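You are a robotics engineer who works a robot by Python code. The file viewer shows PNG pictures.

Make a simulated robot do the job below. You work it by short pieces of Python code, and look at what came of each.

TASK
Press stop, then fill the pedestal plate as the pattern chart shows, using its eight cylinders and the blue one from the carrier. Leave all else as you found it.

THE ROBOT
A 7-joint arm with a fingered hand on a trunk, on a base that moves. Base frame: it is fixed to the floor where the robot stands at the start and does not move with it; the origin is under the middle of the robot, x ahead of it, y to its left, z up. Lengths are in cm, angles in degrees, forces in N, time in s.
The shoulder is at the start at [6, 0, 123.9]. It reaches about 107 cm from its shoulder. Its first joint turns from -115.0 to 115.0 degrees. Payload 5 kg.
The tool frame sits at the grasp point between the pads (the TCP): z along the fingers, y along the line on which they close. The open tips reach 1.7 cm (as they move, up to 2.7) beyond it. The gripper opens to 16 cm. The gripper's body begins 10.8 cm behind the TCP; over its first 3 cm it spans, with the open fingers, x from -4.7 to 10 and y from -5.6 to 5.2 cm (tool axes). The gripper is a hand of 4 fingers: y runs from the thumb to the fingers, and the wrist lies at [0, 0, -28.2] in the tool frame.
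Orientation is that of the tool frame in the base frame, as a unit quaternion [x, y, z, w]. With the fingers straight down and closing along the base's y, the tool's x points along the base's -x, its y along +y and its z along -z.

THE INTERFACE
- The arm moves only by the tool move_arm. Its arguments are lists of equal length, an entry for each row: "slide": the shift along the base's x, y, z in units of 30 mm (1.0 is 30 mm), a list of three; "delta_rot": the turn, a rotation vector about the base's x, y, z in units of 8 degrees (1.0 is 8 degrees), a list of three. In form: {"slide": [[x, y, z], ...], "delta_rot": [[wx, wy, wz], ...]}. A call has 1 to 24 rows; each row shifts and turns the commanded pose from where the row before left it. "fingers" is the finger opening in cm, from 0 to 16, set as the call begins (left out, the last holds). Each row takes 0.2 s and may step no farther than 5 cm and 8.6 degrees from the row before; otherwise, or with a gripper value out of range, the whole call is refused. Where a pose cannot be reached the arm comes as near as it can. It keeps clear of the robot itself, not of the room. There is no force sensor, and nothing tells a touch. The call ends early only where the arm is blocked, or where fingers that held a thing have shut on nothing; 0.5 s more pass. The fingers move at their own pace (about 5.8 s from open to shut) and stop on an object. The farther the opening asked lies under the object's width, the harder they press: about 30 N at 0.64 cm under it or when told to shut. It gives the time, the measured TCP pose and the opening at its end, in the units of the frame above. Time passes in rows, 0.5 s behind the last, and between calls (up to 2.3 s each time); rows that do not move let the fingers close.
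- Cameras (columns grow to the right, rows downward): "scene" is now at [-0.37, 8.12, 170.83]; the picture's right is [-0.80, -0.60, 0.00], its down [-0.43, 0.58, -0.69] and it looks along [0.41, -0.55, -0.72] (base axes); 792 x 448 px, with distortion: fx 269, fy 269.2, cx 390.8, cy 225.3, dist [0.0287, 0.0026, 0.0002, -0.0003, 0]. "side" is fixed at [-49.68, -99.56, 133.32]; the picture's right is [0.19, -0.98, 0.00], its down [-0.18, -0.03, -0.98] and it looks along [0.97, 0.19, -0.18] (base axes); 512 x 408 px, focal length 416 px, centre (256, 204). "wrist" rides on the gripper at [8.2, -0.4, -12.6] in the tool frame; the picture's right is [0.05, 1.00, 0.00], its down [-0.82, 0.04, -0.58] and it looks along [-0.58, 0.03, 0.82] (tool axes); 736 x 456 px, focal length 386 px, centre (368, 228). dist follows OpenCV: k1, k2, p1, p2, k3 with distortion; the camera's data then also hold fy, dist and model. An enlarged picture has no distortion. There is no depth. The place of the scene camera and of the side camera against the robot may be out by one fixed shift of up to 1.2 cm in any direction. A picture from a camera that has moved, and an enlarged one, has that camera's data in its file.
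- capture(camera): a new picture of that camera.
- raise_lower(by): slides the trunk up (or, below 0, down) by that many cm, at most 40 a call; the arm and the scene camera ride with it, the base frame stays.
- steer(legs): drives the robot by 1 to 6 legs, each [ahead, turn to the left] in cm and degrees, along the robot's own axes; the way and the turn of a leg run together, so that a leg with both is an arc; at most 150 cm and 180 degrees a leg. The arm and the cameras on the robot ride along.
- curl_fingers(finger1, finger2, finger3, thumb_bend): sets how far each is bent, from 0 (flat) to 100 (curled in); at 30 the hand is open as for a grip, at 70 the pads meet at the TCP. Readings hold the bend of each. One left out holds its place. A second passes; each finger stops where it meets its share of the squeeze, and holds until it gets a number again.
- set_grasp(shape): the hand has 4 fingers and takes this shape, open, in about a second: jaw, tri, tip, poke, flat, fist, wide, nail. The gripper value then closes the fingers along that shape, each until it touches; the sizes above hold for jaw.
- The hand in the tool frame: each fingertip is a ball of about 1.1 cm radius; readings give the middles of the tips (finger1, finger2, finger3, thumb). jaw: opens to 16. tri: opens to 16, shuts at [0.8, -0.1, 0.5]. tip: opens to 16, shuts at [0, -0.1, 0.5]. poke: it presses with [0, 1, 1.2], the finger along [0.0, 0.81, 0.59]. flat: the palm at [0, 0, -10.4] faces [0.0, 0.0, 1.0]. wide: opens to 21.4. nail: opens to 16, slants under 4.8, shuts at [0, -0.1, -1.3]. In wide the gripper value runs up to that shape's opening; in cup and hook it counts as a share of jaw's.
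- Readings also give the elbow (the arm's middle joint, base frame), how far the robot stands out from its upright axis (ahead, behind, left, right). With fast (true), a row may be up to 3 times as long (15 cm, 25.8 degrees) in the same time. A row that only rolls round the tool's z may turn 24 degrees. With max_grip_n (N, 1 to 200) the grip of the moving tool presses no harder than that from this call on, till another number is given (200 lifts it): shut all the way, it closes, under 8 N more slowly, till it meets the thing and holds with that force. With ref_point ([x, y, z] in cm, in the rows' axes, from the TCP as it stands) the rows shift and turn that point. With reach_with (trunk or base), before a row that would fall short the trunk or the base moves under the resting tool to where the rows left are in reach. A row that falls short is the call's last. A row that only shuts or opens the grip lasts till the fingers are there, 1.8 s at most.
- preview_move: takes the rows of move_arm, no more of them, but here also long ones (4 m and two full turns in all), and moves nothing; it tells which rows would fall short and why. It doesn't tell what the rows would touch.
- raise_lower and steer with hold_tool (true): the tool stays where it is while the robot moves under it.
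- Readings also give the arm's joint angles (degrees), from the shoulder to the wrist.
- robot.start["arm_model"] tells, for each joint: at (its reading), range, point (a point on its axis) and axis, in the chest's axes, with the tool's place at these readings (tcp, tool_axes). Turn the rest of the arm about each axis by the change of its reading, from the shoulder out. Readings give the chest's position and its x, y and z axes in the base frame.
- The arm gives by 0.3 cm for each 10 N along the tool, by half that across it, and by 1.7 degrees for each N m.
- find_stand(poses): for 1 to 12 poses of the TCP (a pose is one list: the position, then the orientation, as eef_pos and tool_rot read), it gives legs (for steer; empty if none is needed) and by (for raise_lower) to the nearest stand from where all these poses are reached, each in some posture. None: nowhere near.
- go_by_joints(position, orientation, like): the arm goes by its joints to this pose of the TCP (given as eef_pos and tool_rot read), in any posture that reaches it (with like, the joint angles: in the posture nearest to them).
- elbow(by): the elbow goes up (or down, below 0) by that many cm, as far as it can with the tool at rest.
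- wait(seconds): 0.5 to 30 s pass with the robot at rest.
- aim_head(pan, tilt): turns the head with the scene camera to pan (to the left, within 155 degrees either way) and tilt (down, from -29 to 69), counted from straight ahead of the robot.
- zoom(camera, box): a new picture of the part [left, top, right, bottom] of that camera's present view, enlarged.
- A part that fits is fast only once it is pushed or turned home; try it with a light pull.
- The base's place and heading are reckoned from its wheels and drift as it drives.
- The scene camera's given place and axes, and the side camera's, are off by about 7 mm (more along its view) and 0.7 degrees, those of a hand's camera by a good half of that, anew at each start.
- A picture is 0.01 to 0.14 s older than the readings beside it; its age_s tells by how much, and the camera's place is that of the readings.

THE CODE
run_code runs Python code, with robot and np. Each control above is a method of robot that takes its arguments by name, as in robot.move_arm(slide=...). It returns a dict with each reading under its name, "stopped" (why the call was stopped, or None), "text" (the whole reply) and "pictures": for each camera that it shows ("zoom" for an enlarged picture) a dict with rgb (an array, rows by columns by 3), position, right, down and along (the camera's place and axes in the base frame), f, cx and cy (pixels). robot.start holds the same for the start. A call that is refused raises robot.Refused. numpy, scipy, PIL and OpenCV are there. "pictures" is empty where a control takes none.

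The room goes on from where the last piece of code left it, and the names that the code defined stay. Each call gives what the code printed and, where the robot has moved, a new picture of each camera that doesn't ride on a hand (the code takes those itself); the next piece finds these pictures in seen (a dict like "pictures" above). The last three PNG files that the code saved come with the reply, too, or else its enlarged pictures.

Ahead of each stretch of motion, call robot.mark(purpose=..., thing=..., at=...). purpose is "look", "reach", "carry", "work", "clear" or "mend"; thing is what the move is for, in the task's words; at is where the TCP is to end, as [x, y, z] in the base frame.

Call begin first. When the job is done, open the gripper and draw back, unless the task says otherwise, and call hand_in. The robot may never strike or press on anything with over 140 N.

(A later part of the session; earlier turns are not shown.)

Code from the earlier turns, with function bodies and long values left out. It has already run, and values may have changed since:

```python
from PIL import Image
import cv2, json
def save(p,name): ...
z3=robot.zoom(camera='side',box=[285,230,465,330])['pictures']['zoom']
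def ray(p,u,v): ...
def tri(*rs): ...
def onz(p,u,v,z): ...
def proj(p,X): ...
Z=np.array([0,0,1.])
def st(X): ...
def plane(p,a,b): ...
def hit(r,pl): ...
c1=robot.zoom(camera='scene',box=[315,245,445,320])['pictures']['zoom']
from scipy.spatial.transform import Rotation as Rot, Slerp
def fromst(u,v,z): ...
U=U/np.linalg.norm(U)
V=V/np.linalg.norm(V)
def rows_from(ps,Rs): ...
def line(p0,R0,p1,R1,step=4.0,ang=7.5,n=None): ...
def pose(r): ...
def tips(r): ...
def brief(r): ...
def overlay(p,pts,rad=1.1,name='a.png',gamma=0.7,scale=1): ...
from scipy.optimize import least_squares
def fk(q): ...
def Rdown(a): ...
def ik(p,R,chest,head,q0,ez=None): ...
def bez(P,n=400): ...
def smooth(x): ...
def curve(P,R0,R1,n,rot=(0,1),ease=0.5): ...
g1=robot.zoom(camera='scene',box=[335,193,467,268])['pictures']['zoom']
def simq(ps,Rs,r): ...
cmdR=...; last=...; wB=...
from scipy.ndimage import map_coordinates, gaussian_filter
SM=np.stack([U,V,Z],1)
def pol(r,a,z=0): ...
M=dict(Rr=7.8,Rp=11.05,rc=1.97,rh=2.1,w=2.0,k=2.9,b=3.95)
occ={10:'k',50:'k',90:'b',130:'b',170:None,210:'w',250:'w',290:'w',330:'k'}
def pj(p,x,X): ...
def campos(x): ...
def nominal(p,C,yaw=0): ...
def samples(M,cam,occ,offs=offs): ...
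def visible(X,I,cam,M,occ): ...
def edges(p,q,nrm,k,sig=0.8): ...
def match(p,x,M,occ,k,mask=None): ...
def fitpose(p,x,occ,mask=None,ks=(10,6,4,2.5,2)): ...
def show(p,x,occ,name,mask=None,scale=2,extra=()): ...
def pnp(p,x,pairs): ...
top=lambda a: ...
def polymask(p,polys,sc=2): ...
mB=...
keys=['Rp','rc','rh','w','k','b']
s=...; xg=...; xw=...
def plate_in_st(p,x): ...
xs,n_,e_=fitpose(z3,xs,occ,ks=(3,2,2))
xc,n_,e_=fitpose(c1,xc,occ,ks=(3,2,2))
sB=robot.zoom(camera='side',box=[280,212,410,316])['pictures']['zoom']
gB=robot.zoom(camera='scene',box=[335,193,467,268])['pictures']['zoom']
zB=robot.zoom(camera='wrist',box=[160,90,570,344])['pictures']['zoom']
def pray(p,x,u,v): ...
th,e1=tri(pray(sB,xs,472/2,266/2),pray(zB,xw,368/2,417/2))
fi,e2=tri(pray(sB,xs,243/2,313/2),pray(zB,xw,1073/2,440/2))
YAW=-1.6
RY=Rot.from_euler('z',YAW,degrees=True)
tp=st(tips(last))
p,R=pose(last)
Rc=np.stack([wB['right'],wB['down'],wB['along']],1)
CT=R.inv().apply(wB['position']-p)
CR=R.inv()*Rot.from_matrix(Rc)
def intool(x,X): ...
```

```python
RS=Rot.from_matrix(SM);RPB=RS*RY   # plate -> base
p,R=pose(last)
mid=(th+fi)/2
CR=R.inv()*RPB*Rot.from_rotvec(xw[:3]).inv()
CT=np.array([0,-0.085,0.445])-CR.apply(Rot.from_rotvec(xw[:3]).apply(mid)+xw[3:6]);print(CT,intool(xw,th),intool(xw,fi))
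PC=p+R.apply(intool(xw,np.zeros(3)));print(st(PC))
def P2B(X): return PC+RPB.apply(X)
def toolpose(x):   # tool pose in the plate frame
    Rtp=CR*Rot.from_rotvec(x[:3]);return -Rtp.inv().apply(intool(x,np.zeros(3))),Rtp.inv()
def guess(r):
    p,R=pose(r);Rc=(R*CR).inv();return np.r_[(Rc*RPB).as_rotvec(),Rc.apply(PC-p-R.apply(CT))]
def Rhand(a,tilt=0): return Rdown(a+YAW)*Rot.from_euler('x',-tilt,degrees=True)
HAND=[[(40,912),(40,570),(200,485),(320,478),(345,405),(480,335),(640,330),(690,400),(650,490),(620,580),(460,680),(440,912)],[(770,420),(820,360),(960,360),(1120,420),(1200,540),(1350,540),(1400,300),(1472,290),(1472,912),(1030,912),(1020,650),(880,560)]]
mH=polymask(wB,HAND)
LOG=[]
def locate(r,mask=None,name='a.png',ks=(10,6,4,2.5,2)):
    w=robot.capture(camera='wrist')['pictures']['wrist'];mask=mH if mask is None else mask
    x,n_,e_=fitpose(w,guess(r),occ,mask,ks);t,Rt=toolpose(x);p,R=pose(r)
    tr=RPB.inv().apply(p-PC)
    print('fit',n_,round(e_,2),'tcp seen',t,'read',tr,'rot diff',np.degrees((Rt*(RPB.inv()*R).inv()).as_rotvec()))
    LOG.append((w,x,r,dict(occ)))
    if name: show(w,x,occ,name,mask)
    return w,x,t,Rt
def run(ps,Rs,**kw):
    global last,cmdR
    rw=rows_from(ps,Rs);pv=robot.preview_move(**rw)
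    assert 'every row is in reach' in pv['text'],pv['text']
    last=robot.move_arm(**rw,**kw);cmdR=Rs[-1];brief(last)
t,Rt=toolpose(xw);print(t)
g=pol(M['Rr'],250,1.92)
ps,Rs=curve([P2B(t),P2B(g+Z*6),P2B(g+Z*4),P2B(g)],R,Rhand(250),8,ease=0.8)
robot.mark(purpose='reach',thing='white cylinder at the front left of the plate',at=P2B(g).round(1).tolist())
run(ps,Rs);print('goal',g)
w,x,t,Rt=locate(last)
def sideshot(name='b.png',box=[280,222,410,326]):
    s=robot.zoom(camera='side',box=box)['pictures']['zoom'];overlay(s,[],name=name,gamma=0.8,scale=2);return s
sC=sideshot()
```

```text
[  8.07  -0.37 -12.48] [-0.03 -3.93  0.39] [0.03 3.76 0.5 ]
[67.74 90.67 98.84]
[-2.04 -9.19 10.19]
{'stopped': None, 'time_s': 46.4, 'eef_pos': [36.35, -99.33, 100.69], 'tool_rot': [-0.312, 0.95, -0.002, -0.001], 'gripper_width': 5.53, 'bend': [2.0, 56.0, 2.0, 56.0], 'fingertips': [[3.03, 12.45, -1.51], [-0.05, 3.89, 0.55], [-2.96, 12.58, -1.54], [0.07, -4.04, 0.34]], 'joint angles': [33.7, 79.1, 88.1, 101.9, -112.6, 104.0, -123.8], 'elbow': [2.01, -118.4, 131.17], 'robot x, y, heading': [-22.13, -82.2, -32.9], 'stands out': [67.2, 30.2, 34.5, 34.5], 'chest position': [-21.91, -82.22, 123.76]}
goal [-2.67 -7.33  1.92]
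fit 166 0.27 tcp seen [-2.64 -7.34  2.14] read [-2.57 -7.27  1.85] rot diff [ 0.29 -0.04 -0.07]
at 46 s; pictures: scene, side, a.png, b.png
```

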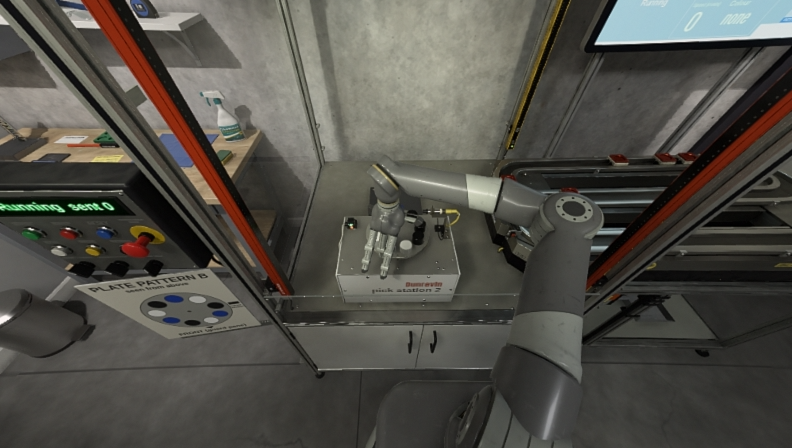

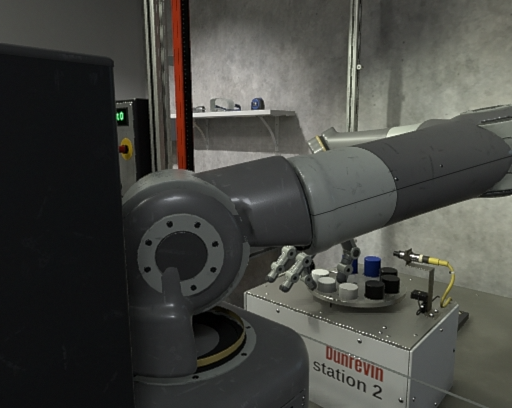

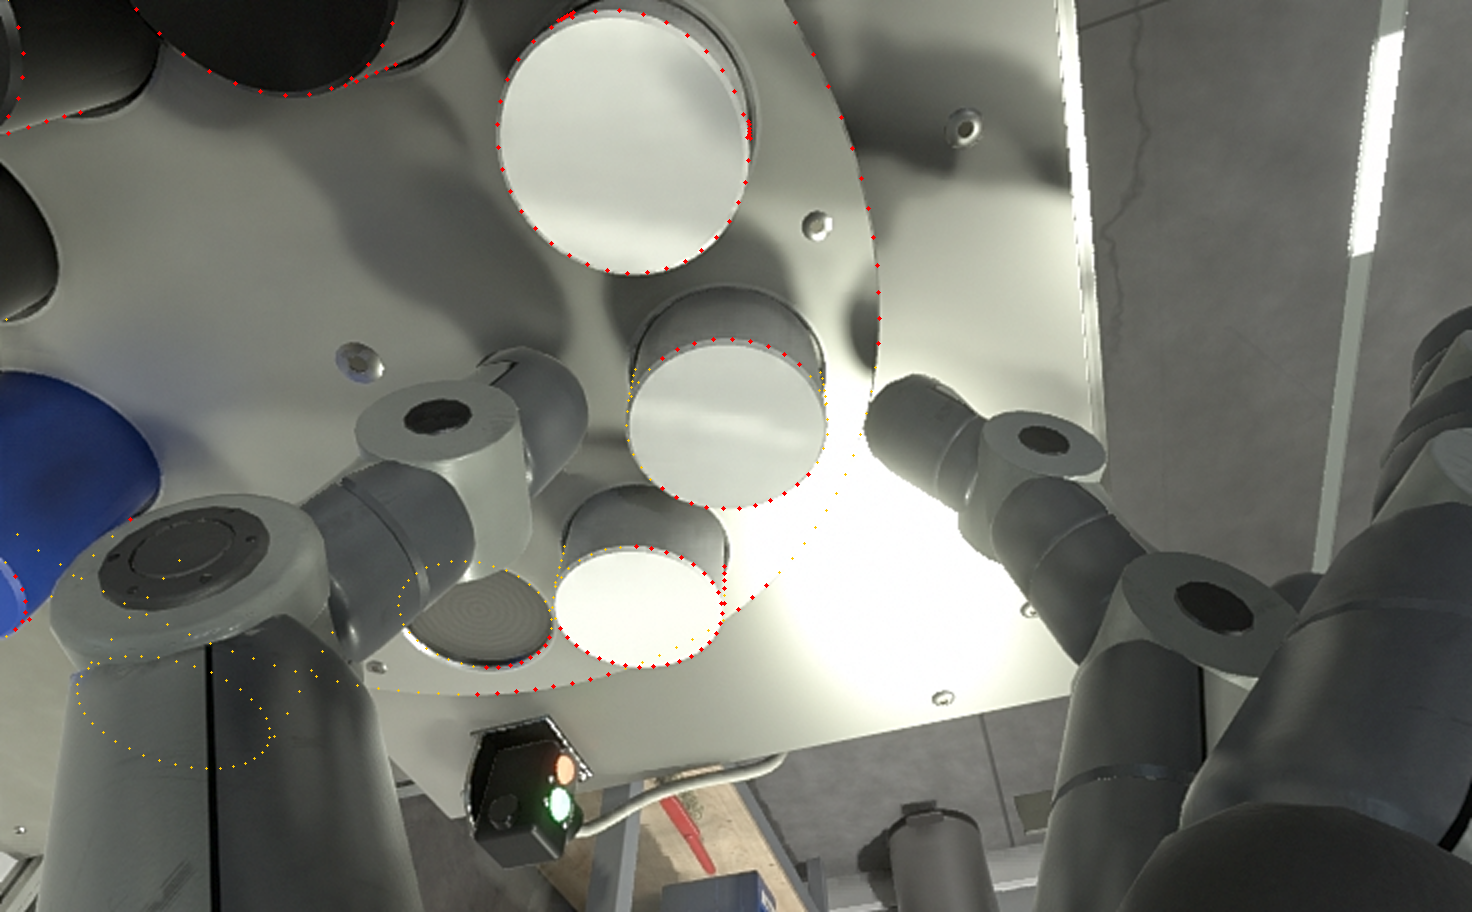

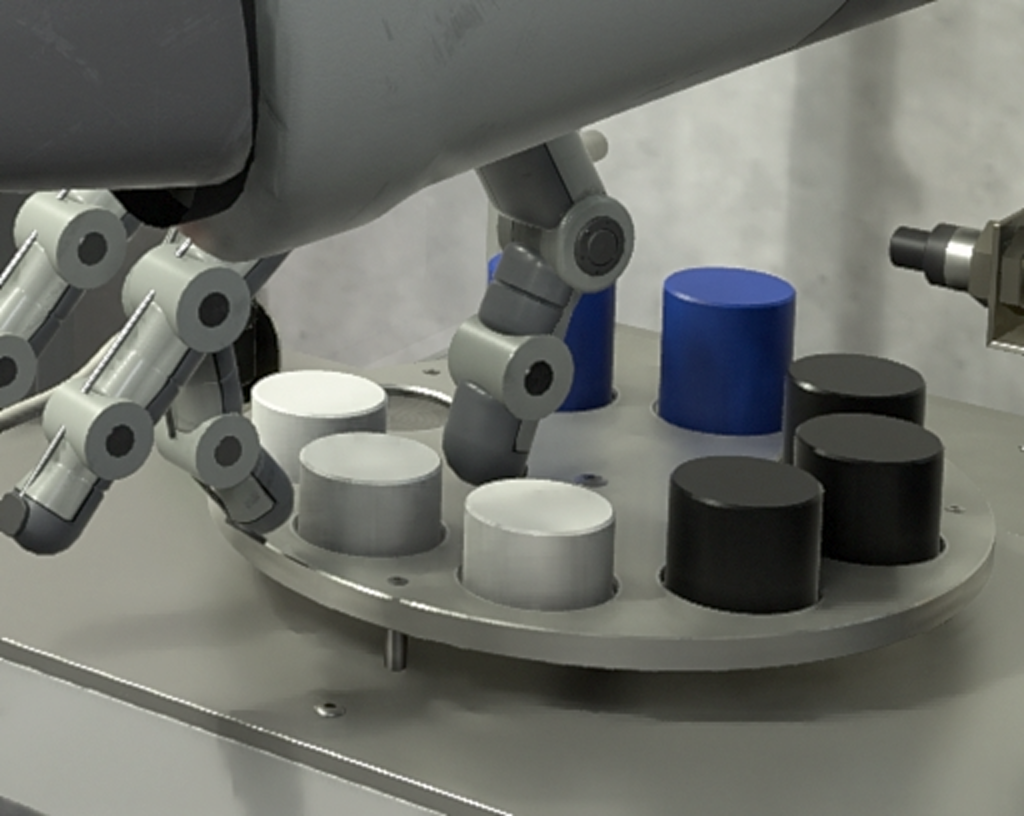

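```python
th2,e1=tri(pray(sC,xs,487/2,442/2),pray(zB,x,368/2,417/2));fi2,e2=tri(pray(sC,xs,257/2,495/2),pray(zB,x,1073/2,440/2))
print(th2,e1,fi2,e2, th-th2, fi-fi2)
```

```text
[-1.21 -3.71  1.96] [0.01, 0.01] [ -3.89 -10.89   1.76] [0.01, 0.01] [ 0.39 -1.74  7.84] [ 0.68 -1.88  7.93]
at 46 s; pictures: none, as the robot has not moved
```

```python
def shift(*ds,**kw):   # steps in plate axes, cm
    global last
    last=robot.move_arm(slide=[(RPB.apply(np.array(d,float))/3).tolist() for d in ds],delta_rot=[[0,0,0]]*len(ds),**kw);brief(last)
shift((0,0,-0.33))
shift((0,0,0),fingers=0,max_grip_n=7)
w,x,t,Rt=locate(last);sC=sideshot()
```

```text
{'stopped': None, 'time_s': 46.9, 'eef_pos': [36.43, -99.35, 100.44], 'tool_rot': [-0.312, 0.95, -0.003, -0.001], 'gripper_width': 5.53, 'bend': [2.0, 56.0, 2.0, 56.0], 'fingertips': [[3.03, 12.45, -1.51], [-0.05, 3.89, 0.55], [-2.96, 12.58, -1.54], [0.07, -4.04, 0.34]], 'joint angles': [33.6, 79.3, 87.8, 102.0, -112.7, 103.7, -123.6], 'elbow': [1.98, -118.61, 130.8], 'robot x, y, heading': [-22.13, -82.2, -32.9], 'stands out': [67.2, 30.2, 34.5, 34.5], 'chest position': [-21.9, -82.21, 123.76]}
{'stopped': None, 'time_s': 48.6, 'eef_pos': [36.42, -99.35, 100.45], 'tool_rot': [-0.312, 0.95, -0.003, -0.001], 'gripper_width': 3.65, 'bend': [13.0, 61.0, 13.0, 61.0], 'fingertips': [[3.06, 11.22, -0.4], [0.02, 2.9, 0.66], [-3.01, 11.17, -0.45], [-0.05, -3.04, 0.38]], 'joint angles': [33.7, 79.3, 87.8, 102.0, -112.7, 103.7, -123.6], 'elbow': [2.05, -118.41, 130.74], 'robot x, y, heading': [-22.12, -82.21, -32.9], 'stands out': [66.7, 30.2, 34.5, 34.5], 'chest position': [-21.91, -82.21, 123.76]}
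fit 161 0.24 tcp seen [-2.63 -7.33  1.76] read [-2.59 -7.2   1.61] rot diff [0.4  0.07 0.01]
at 49 s; pictures: scene, side, a.png, b.png
```

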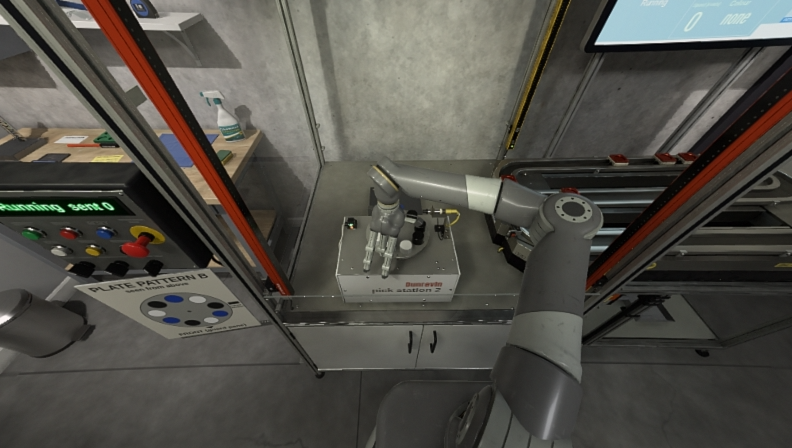

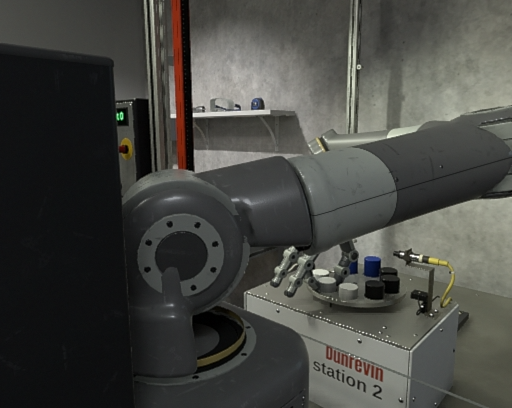

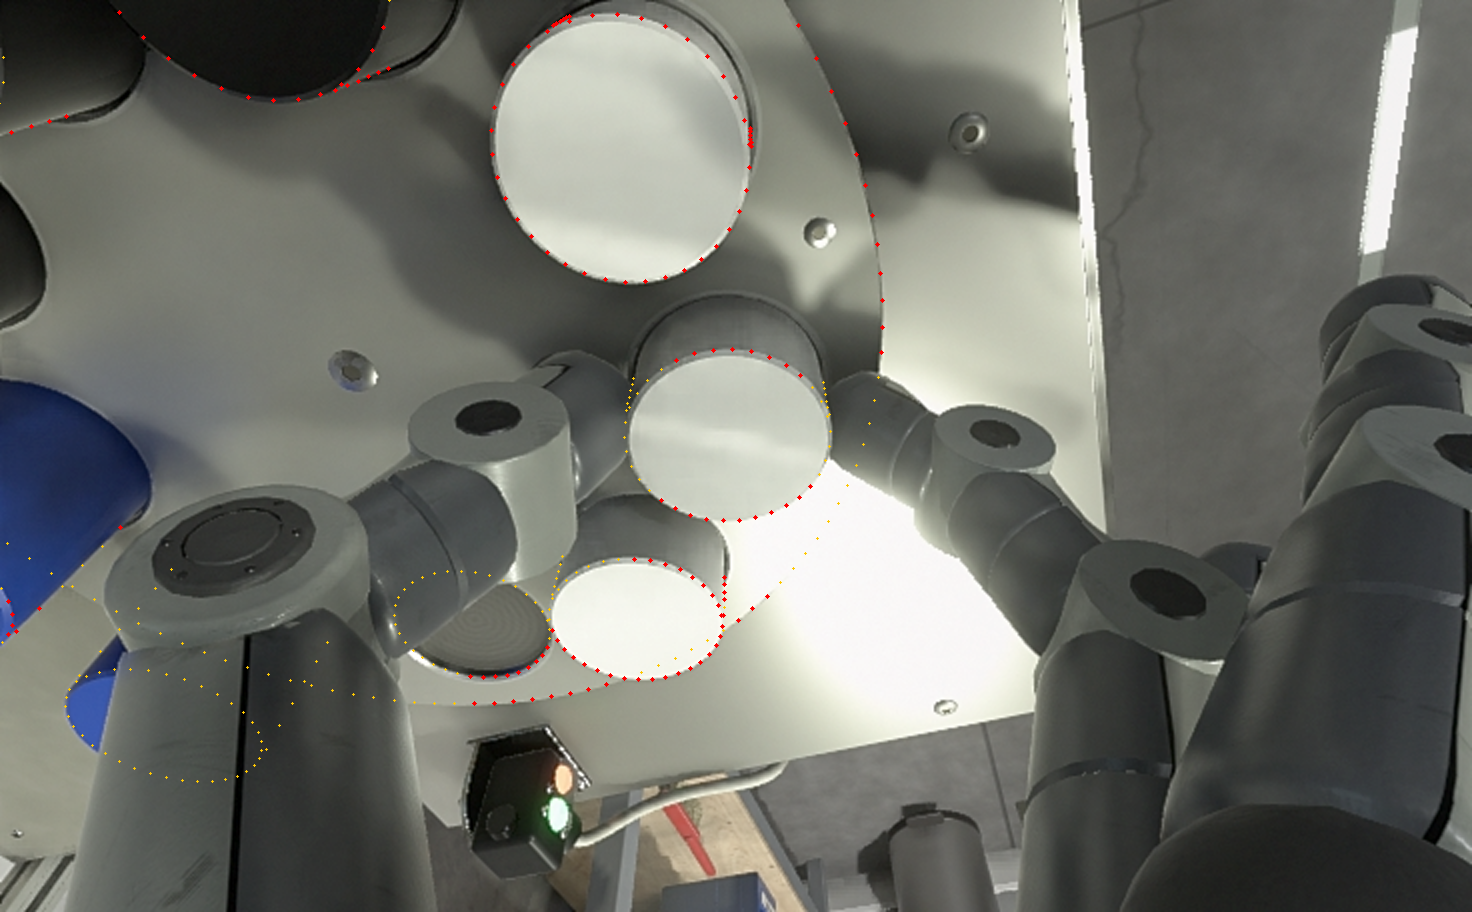

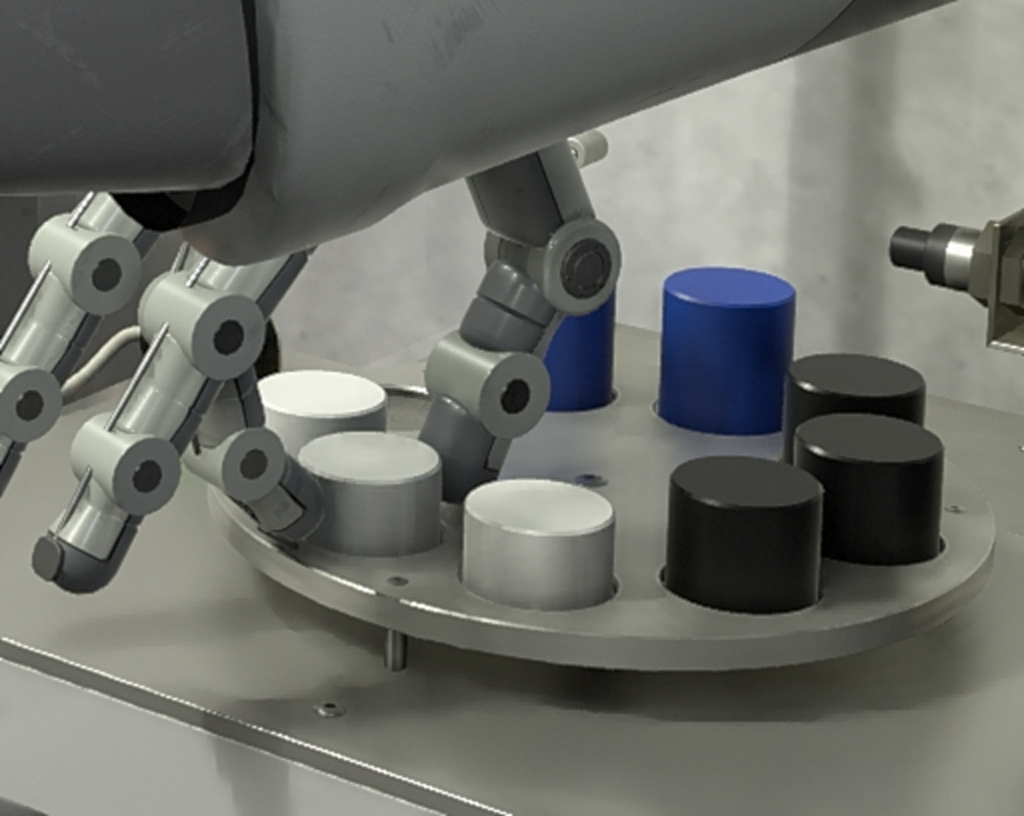

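```python
def spheres(opened):
    o=1.0 if opened else 0
    S=[(0,-3.04-o,0.38,1.3),(0,-4.2-o,-2,1.55),(0,-6.2-o,-5.2,1.7),(0,2.9+o,.62,1.1),(0,4.6+o,-1.2,1.4),(0,6.3+o,-4.5,1.6),(9,-0.4,-13,2.2)]
    for s in(-3,3): S+=[(s,11.2,-0.4,1.15),(s,12.5,-1.5,1.15),(s,9.8,-2.7,1.4),(s,7.5,-5.5,1.6),(s,5.5,-8.5,1.5),(s,3.2,-12.5,2.2),(s,-3.2,-12.5,2.2)]
    return np.array(S)
def dbox(P,lo,hi): return np.linalg.norm(np.maximum(0,np.maximum(np.array(lo)-P,P-np.array(hi))),axis=1)
def clearance(ps,Rs,opened,held=None):
    out={}
    for i in range(len(ps)-1):
      for f_ in (0,0.5,1):
        p=ps[i]*(1-f_)+ps[i+1]*f_;R=Slerp([0,1],Rot.concatenate([Rs[i],Rs[i+1]]))(f_)
        S=spheres(opened)
        if held is not None:
            tt=np.linspace(0,2*np.pi,24);S=np.vstack([S,np.stack([M['rc']*np.cos(tt),M['rc']*np.sin(tt),0*tt+held,0*tt],1)])
        P=RPB.inv().apply(p+R.apply(S[:,:3])-PC);r=S[:,3];D={}
        for a,k in occ.items():
            if k in (None,'x'): continue
            D[a]=np.hypot(np.maximum(0,np.linalg.norm(P[:,:2]-pol(M['Rr'],a)[:2],axis=1)-M['rc']),np.maximum(0,P[:,2]-M[k]))
        D['left']=dbox(P,(-18.3,2.5,-3),(-14.6,6,1.35));D['sensor']=np.minimum(dbox(P,(8,.8,7.5),(11,2.5,9.2)),np.minimum(dbox(P,(10.5,0,6),(21,3.3,10)),dbox(P,(12.8,-1,-3),(21,4,1.5))))
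        for k,d in D.items(): out[k]=min(out.get(k,99),round(float((d-r).min()),2))
    return out
def arch(t0,t1,R0,R1,ztop,n,rot=(0.08,0.9)):
    a=np.array([t0[0],t0[1],ztop]);b=np.array([t1[0],t1[1],ztop])
    ps,Rs=curve([P2B(X) for X in (t0,a,a,b,b,t1)],R0,R1,n,rot=rot,ease=0.7)
    rw=rows_from(ps,Rs);print('max step',np.linalg.norm(rw['slide'],axis=1).max()*3,np.linalg.norm(rw['delta_rot'],axis=1).max()*8)
    return ps,Rs
zg=t[2];inhand=intool(x,top(250));print('top in tool',inhand)
occ[250]=None;occ[170]='x'
ps,Rs=arch(t,pol(M['Rr'],170,zg+1.1),cmdR,Rhand(190),zg+4.7,14)
print(clearance(ps,Rs,False,zg+0.5))
robot.mark(purpose='carry',thing='white cylinder to the empty left pocket',at=P2B(pol(M['Rr'],170,zg)).round(1).tolist())
run(ps,Rs)
mHC=polymask(wB,HAND+[[(620,280),(840,280),(840,535),(620,535)]])
w,x,t,Rt=locate(last,mHC);sC=sideshot();print('goal',pol(M['Rr'],170,zg+1.1))
```

```text
top in tool [-0.04  0.01 -0.38]
max step 1.4591523515153084 7.018417122946745
{10: 6.16, 50: 5.88, 90: 3.28, 130: 0.79, 210: 1.02, 290: 1.37, 330: 4.51, 'left': 0.98, 'sensor': 6.45}
{'stopped': None, 'time_s': 51.8, 'eef_pos': [46.39, -100.06, 101.4], 'tool_rot': [0.204, 0.979, -0.004, 0.0], 'gripper_width': 3.66, 'bend': [27.0, 61.0, 27.0, 61.0], 'fingertips': [[3.05, 9.38, 0.46], [0.02, 2.9, 0.66], [-2.94, 9.35, 0.5], [-0.05, -3.04, 0.38]], 'joint angles': [20.4, 82.6, 89.2, 79.1, -118.9, 110.7, -76.3], 'elbow': [9.56, -113.52, 128.67], 'robot x, y, heading': [-22.12, -82.21, -32.9], 'stands out': [73.4, 30.2, 34.5, 34.5], 'chest position': [-21.89, -82.21, 123.76]}
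fit 106 0.24 tcp seen [-7.42  1.21  2.82] read [-7.52  1.49  2.56] rot diff [-0.18 -0.32 -0.07]
goal [-7.68  1.35  2.86]
at 52 s; pictures: scene, side, a.png, b.png
```

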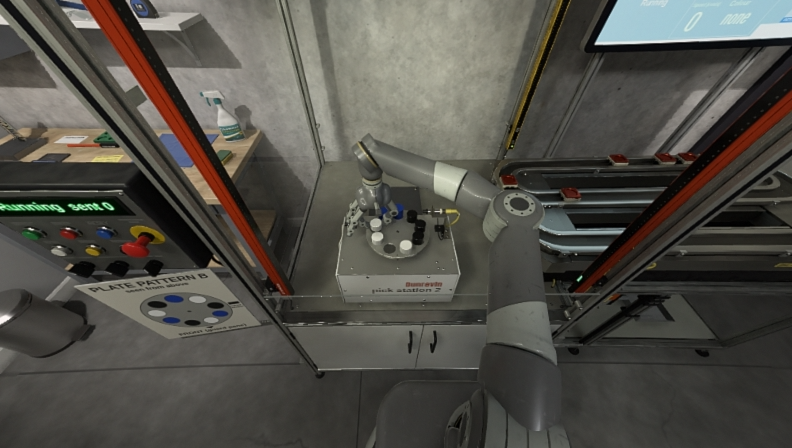

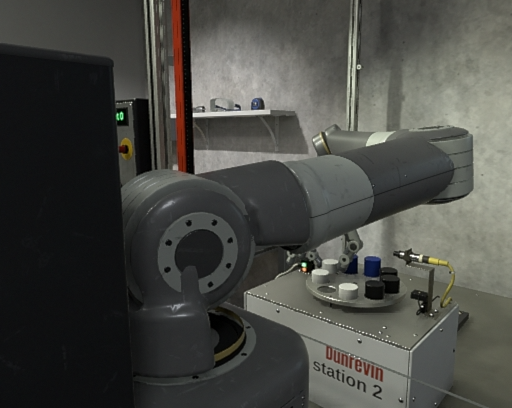

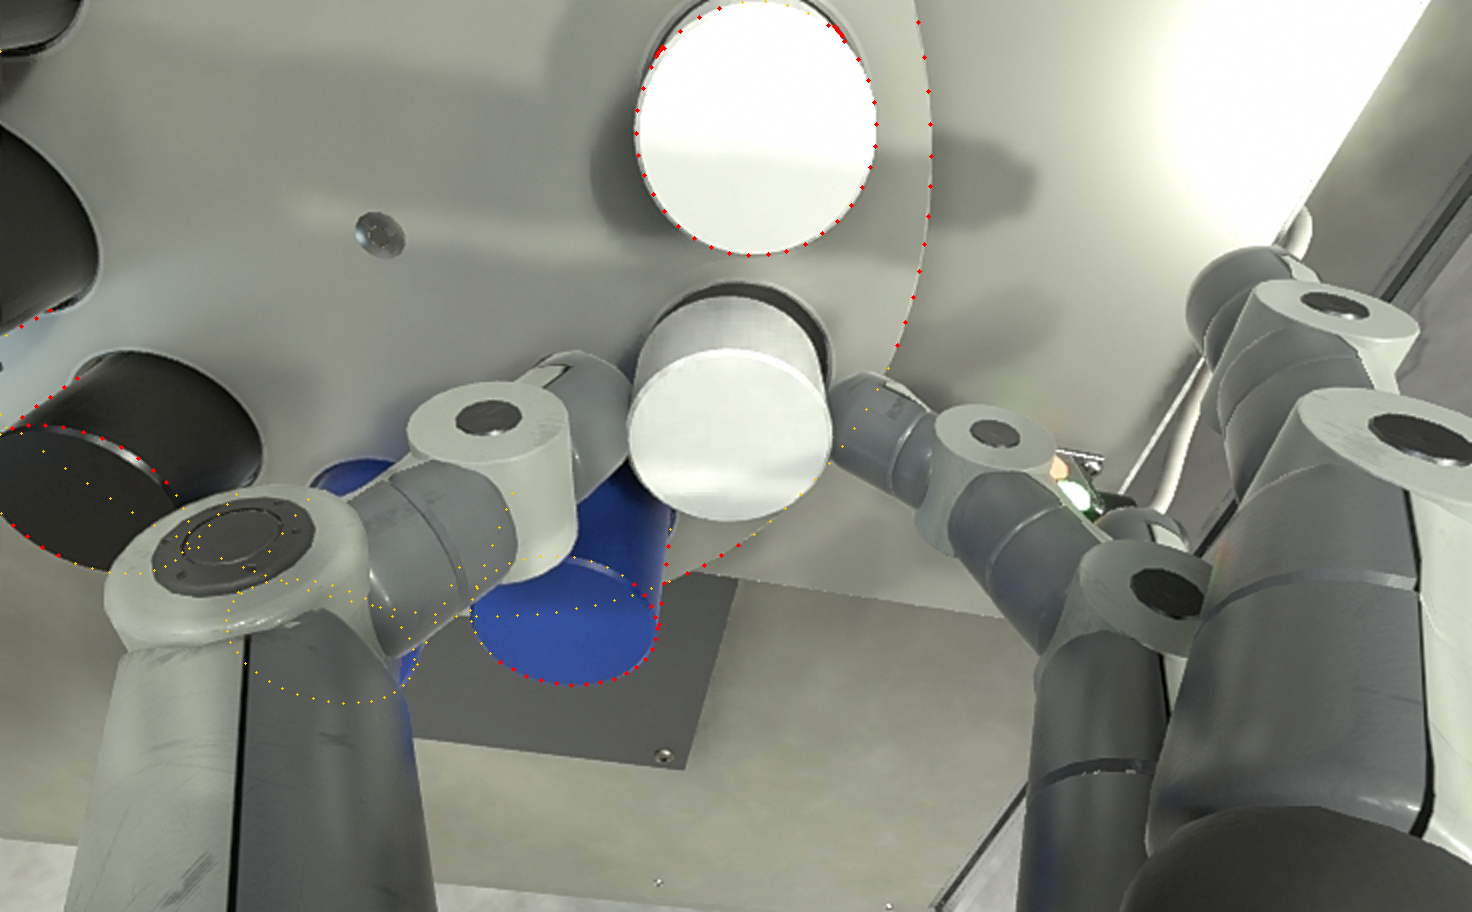

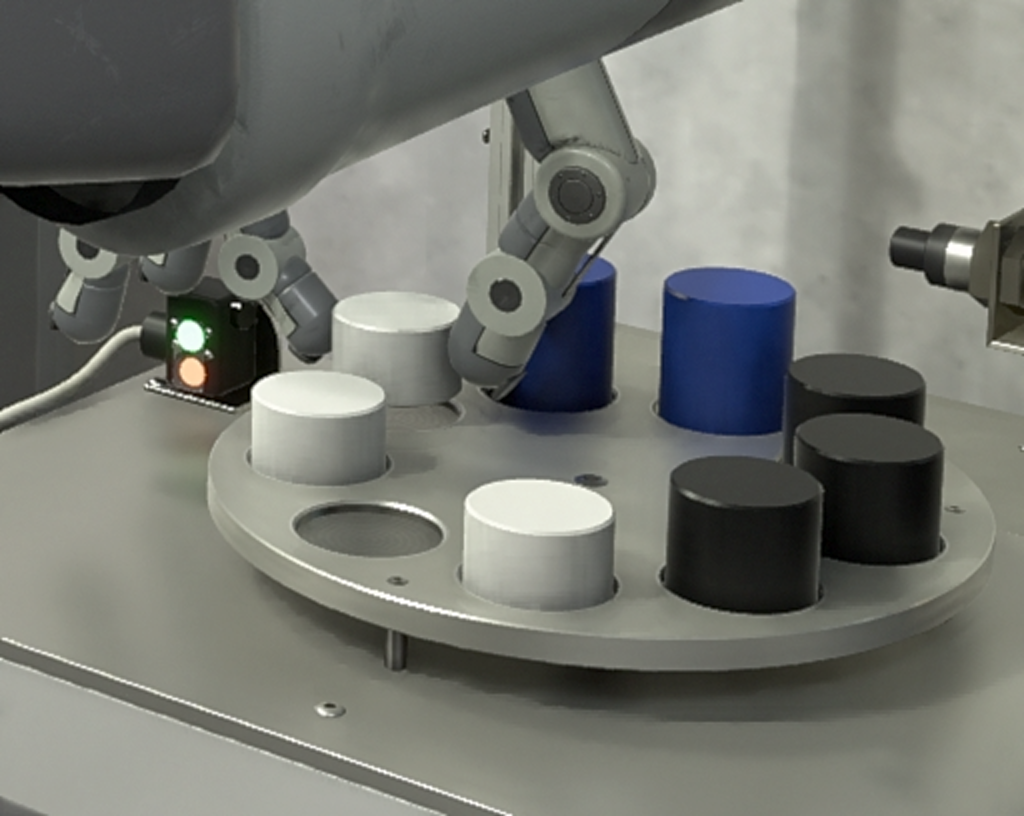

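```python
def headshot(name='c.png',box=[325,185,457,260]):
    s=robot.zoom(camera='scene',box=box)['pictures']['zoom'];overlay(s,[],name=name,gamma=0.8,scale=2);return s
gD=headshot()
rr=robot.capture(camera='wrist');print(rr['text']);overlay(rr['pictures']['wrist'],list(tips(last)),name='a.png',scale=1.5)
print(t+Rt.apply(np.array(last['fingertips'])))
```

```text
taken
[[-16.12  -3.42   2.25]
 [-10.27   0.69   2.13]
 [-17.13   2.48   2.2 ]
 [ -4.43   1.79   2.48]]
at 52 s; pictures: c.png, a.png
```

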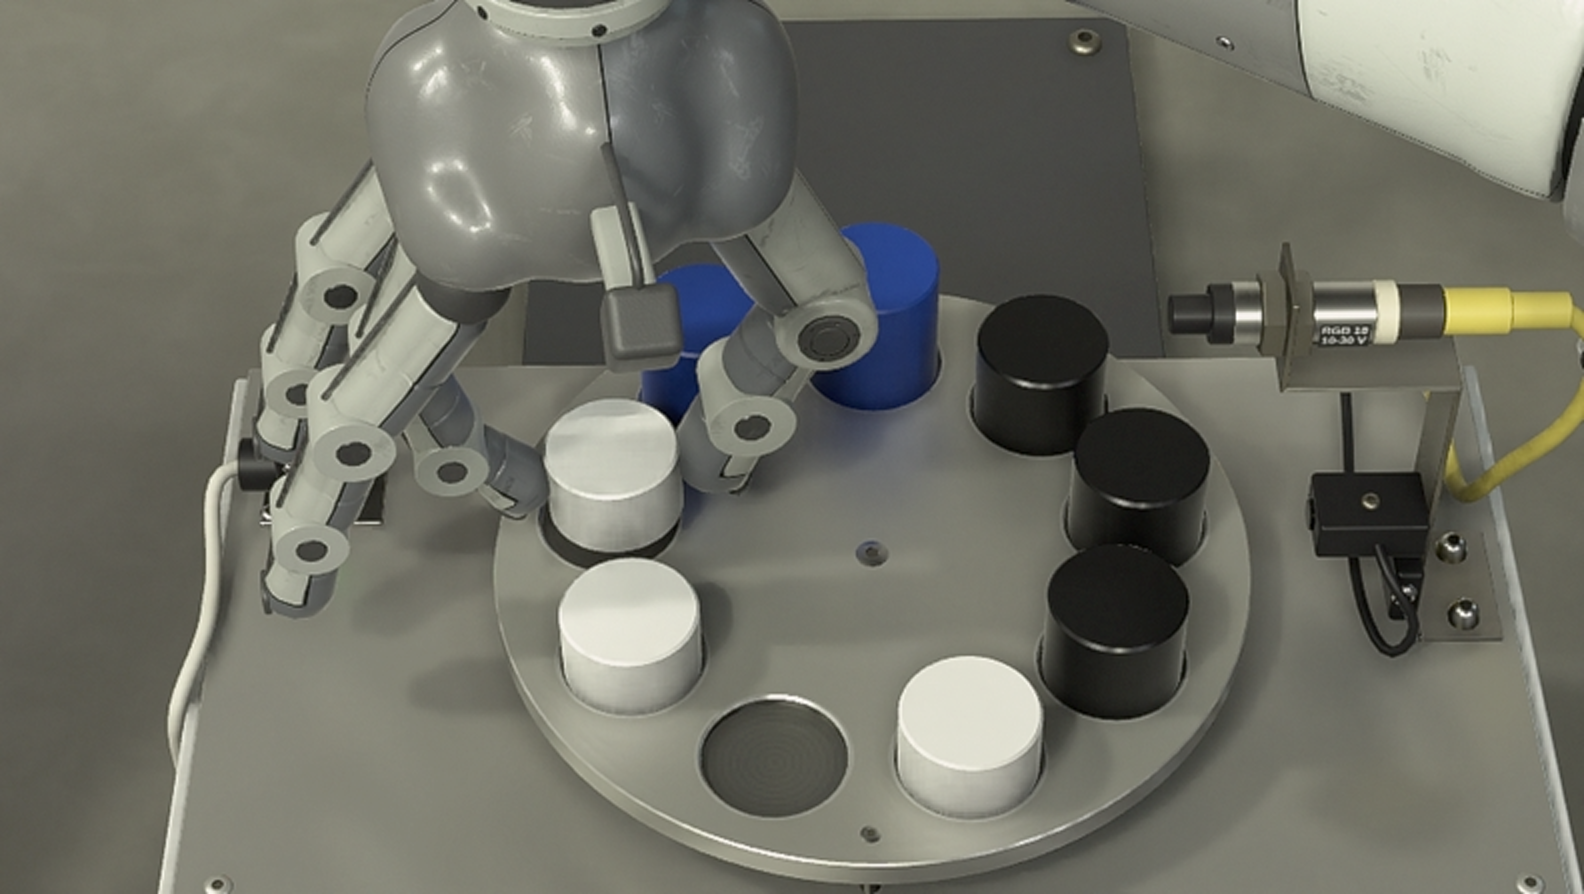

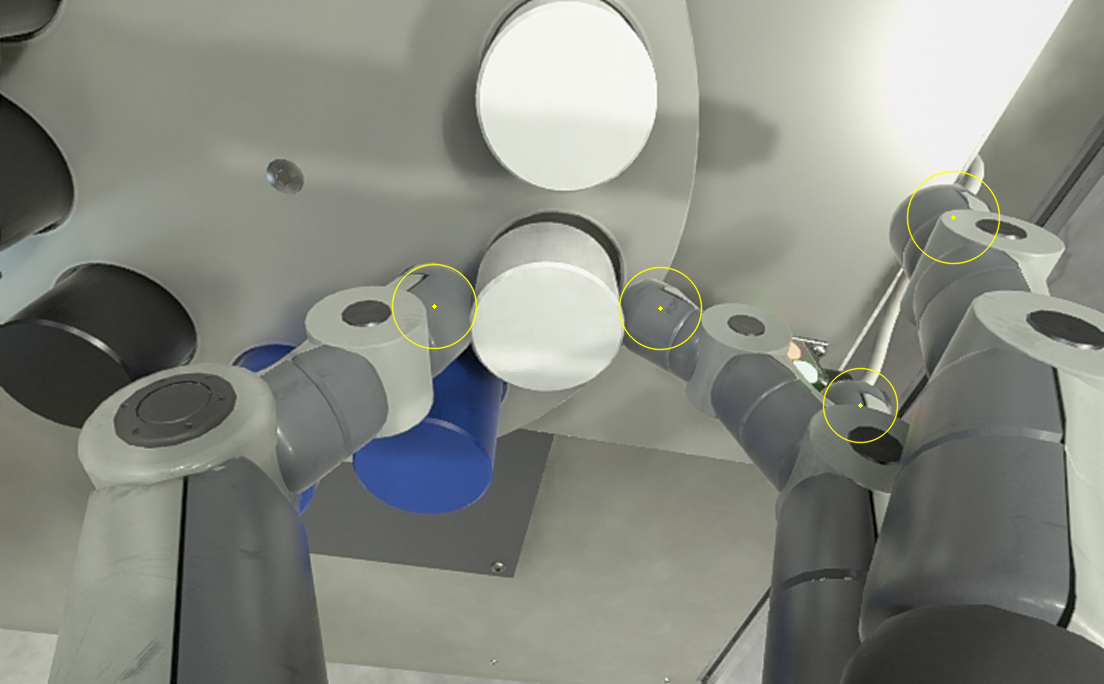

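```python
last=robot.curl_fingers(finger1=0,finger3=0);print(last['text'])
w,x,t,Rt=locate(last,mHC);sC=sideshot()
```

```text
time_s: 52.8
eef_pos: [46.25, -100.0, 101.48]
tool_rot: [0.203, 0.979, -0.005, 0.002]
gripper_width: 12.45
shape: fingers
bend: [18.0, 61.0, 18.0, 61.0]
fingertips: [[2.97, 10.59, -0.14], [0.02, 2.9, 0.66], [-2.96, 10.63, -0.19], [-0.05, -3.04, 0.38]]
joint angles: [20.4, 82.6, 89.2, 79.1, -118.9, 110.7, -76.3]
elbow: [9.39, -113.76, 128.74]
trunk travel left (down, up): [-84.7, 14.3]
robot x, y, heading: [-22.12, -82.21, -32.9]
stands out: [73.4, 30.2, 34.5, 34.5]
chest position: [-21.91, -82.2, 123.76]
chest axes: [[0.8431, -0.5378, -0.0001], [0.5378, 0.8431, -0.0001], [0.0002, 0.0, 1.0]]
head pan, tilt: [0.0, 48.0]
fit 107 0.25 tcp seen [-7.39  1.22  2.85] read [-7.49  1.34  2.64] rot diff [-0.48 -0.26 -0.12]
at 53 s; pictures: scene, side, a.png, b.png
```

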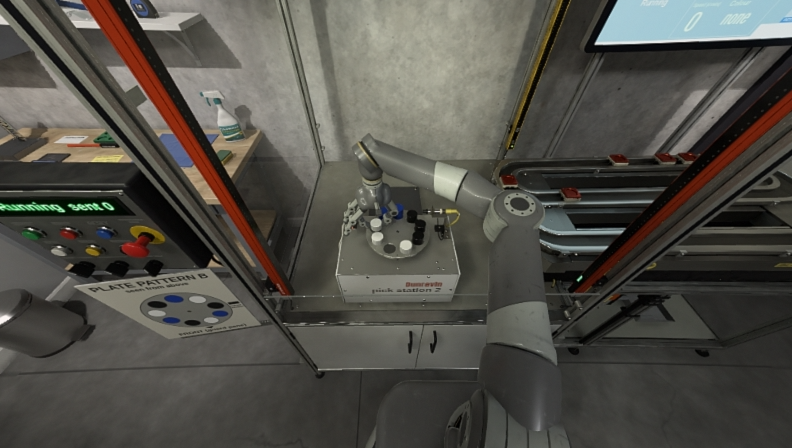

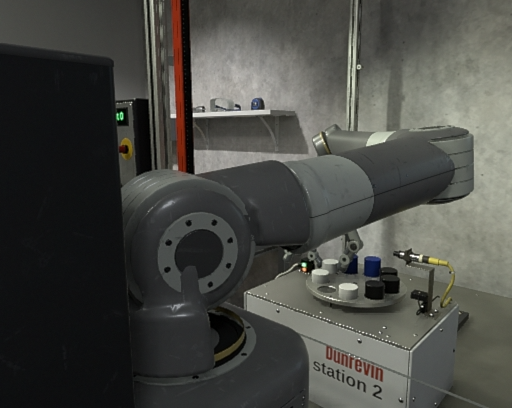

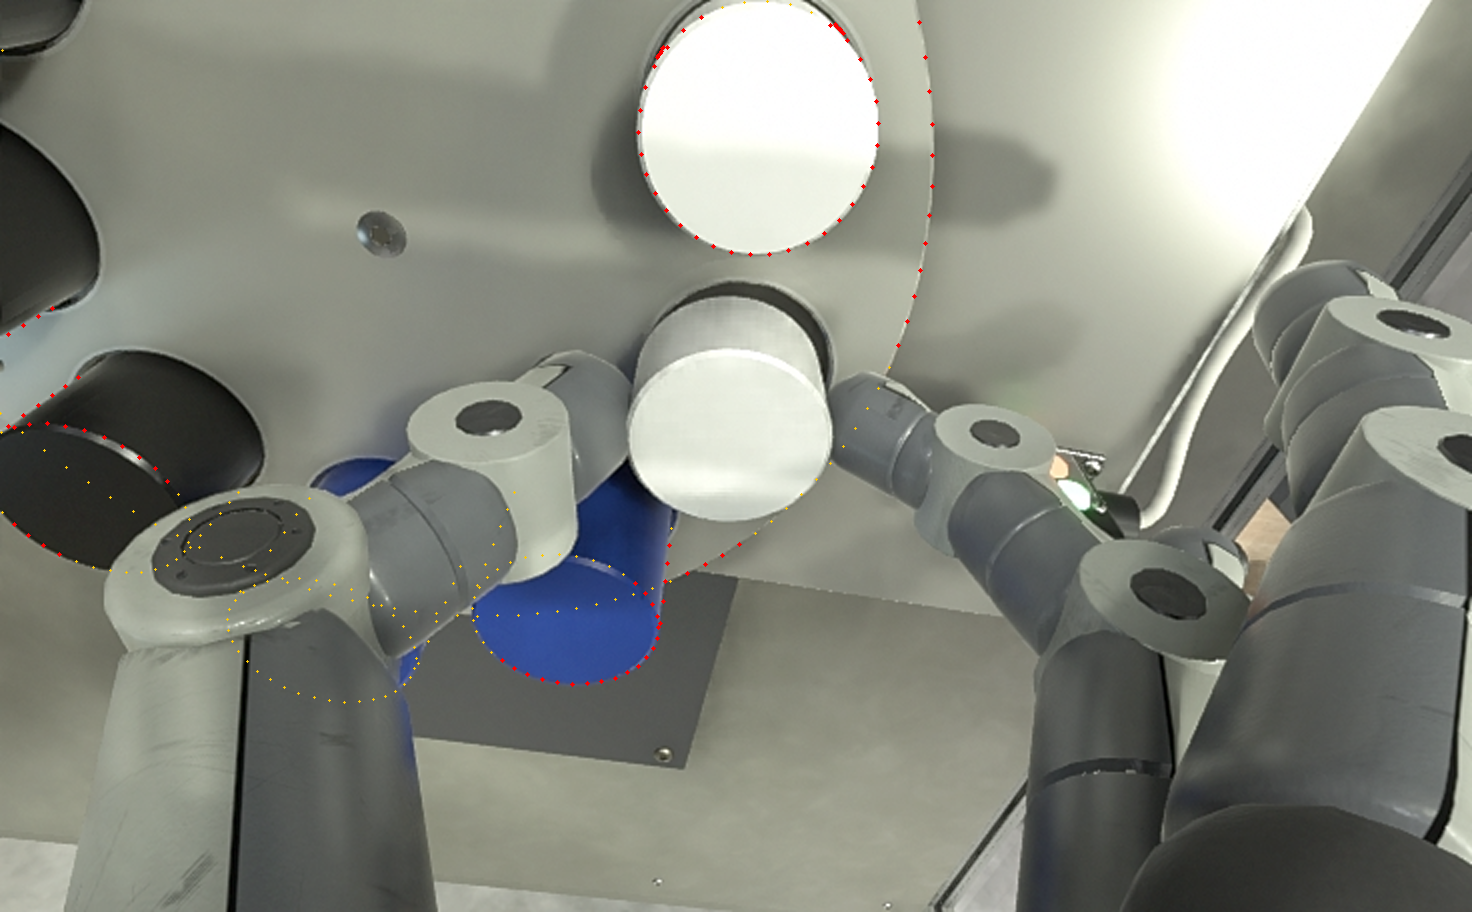

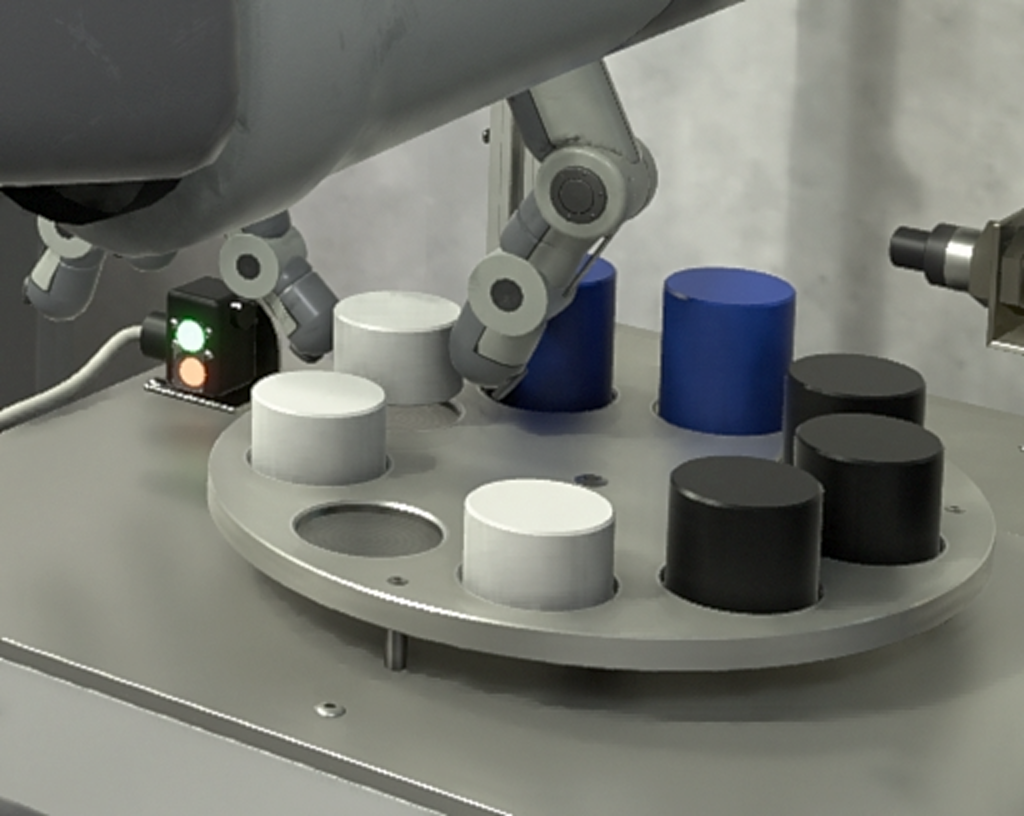

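```python
DEP=0.4
def fitheld(x,k,c0,name='c.png'):
    # cylinder top centre c and lean in the plate frame, from an enlarged wrist picture
    p=robot.zoom(camera='wrist',box=[220,105,510,285])['pictures']['zoom'];cam=campos(x);L=M[k]+DEP
    d=cam[:2]-c0[:2];ph=np.arctan2(d[1],d[0]);al=np.arccos(M['rc']/np.linalg.norm(d))
    t1=np.linspace(0,2*np.pi,72,endpoint=False);t2=ph+np.linspace(-1.1,1.1,24)
    cs=lambda t:np.stack([np.cos(t),np.sin(t),0*t],1)
    X=[cs(t1)*(M['rc']-.03)-Z*.03,cs(t2)*(M['rc']-.01)-Z*(L-.08)];T=[cs(t1+np.pi/2),cs(t2+np.pi/2)]
    for s in(-1,1):
        zz=np.linspace(.3,L-.3,10);X.append(cs(0*zz+ph+s*al)*M['rc']-np.outer(zz,Z));T.append(np.tile(Z,(10,1)))
    X=np.vstack(X);T=np.vstack(T);y=np.r_[c0,0,0]
    mod=lambda y,X:pj(p,x,y[:3]+Rot.from_rotvec(np.radians([y[3],y[4],0])).apply(X))
    for kk in (14,8,5,3):
        q=mod(y,X);tt=mod(y,X+.01*T)-q;tt/=np.linalg.norm(tt,axis=1)[:,None];n=np.stack([-tt[:,1],tt[:,0]],1);e,g=edges(p,q,n,kk);ok=g>2
        y=least_squares(lambda y:np.r_[((mod(y,X)-e)*n).sum(1)[ok],0.3*y[3:]],y,loss='cauchy',f_scale=kk/4).x
    im=cv2.resize((255*(p['rgb']/255.)**0.7).astype(np.uint8),None,fx=1.5,fy=1.5,interpolation=cv2.INTER_CUBIC)
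    for a_ in mod(y,X): cv2.circle(im,(int(a_[0]*1.5),int(a_[1]*1.5)),1,(255,0,0),-1)
    Image.fromarray(im).save(name)
    b=y[:3]+Rot.from_rotvec(np.radians([y[3],y[4],0])).apply(-Z*L);print('held top',y[:3],'lean',y[3:],'bottom',b,'expected top',c0)
    return y,b
y,bot=fitheld(x,'w',t+Rt.apply(inhand))
d=pol(M['Rr'],170)-bot;d[2]=0;dz=M['w']-y[2];print(d,dz)
```

```text
held top [-7.47  1.32  3.1 ] lean [ 1.42 -0.9 ] bottom [-7.43  1.38  0.57] expected top [-7.41  1.26  3.23]
[-0.25 -0.03  0.  ] -0.963906370117181
at 53 s; pictures: c.png
```

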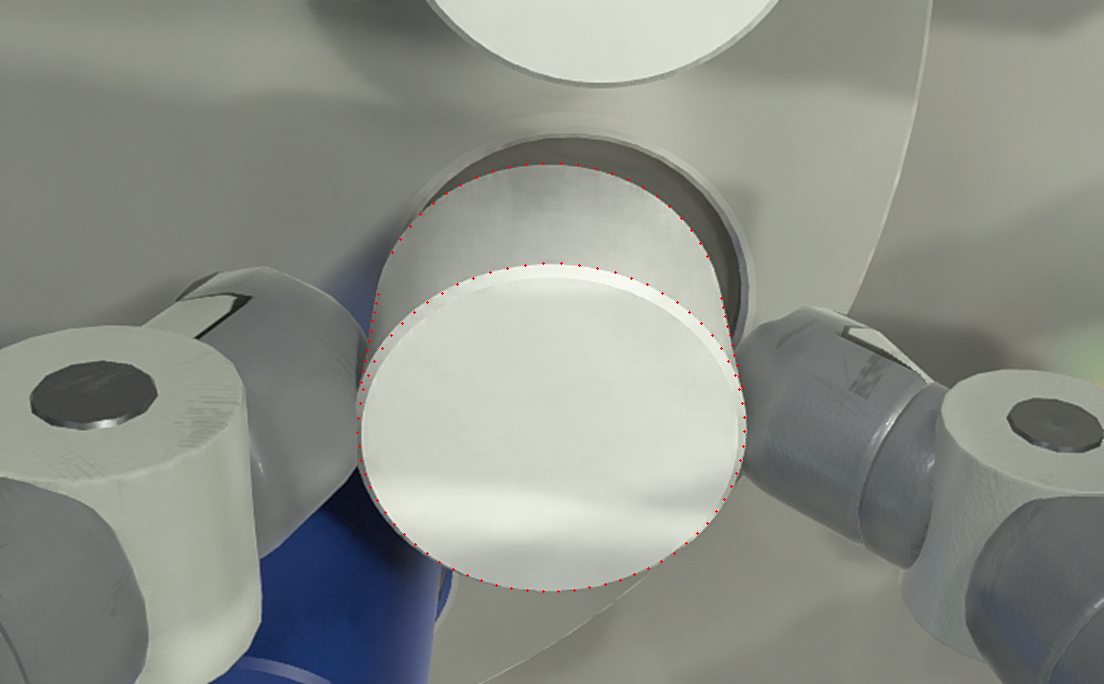

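```python
shift((-0.25,0.06,-0.1),(0,0,-0.2),(0,0,-0.3),(0,0,-0.25),(0,0,-0.2))
occ[170]='w'
w,x,t,Rt=locate(last,mHC);sC=sideshot();y,bot=fitheld(x,'w',t+Rt.apply(inhand));print(top(170))
```

```text
{'stopped': None, 'time_s': 54.1, 'eef_pos': [46.58, -99.84, 100.57], 'tool_rot': [0.203, 0.979, -0.003, 0.0], 'gripper_width': 12.63, 'bend': [17.0, 61.0, 17.0, 61.0], 'fingertips': [[2.96, 10.83, -0.28], [0.05, 2.83, 0.54], [-2.91, 10.82, -0.28], [-0.05, -3.04, 0.38]], 'joint angles': [20.1, 83.3, 88.7, 79.0, -118.9, 109.7, -75.6], 'elbow': [9.25, -113.52, 128.1], 'robot x, y, heading': [-22.12, -82.21, -32.9], 'stands out': [73.4, 30.2, 34.6, 34.5], 'chest position': [-21.92, -82.21, 123.77]}
fit 99 0.28 tcp seen [-7.67  1.24  1.95] read [-7.81  1.53  1.73] rot diff [ 0.02 -0.36 -0.12]
held top [-7.73  1.38  2.27] lean [-2.43 -0.76] bottom [-7.7   1.27 -0.27] expected top [-7.69  1.27  2.32]
[-7.68  1.35  2.14]
at 54 s; pictures: scene, side, a.png, b.png, c.png
```

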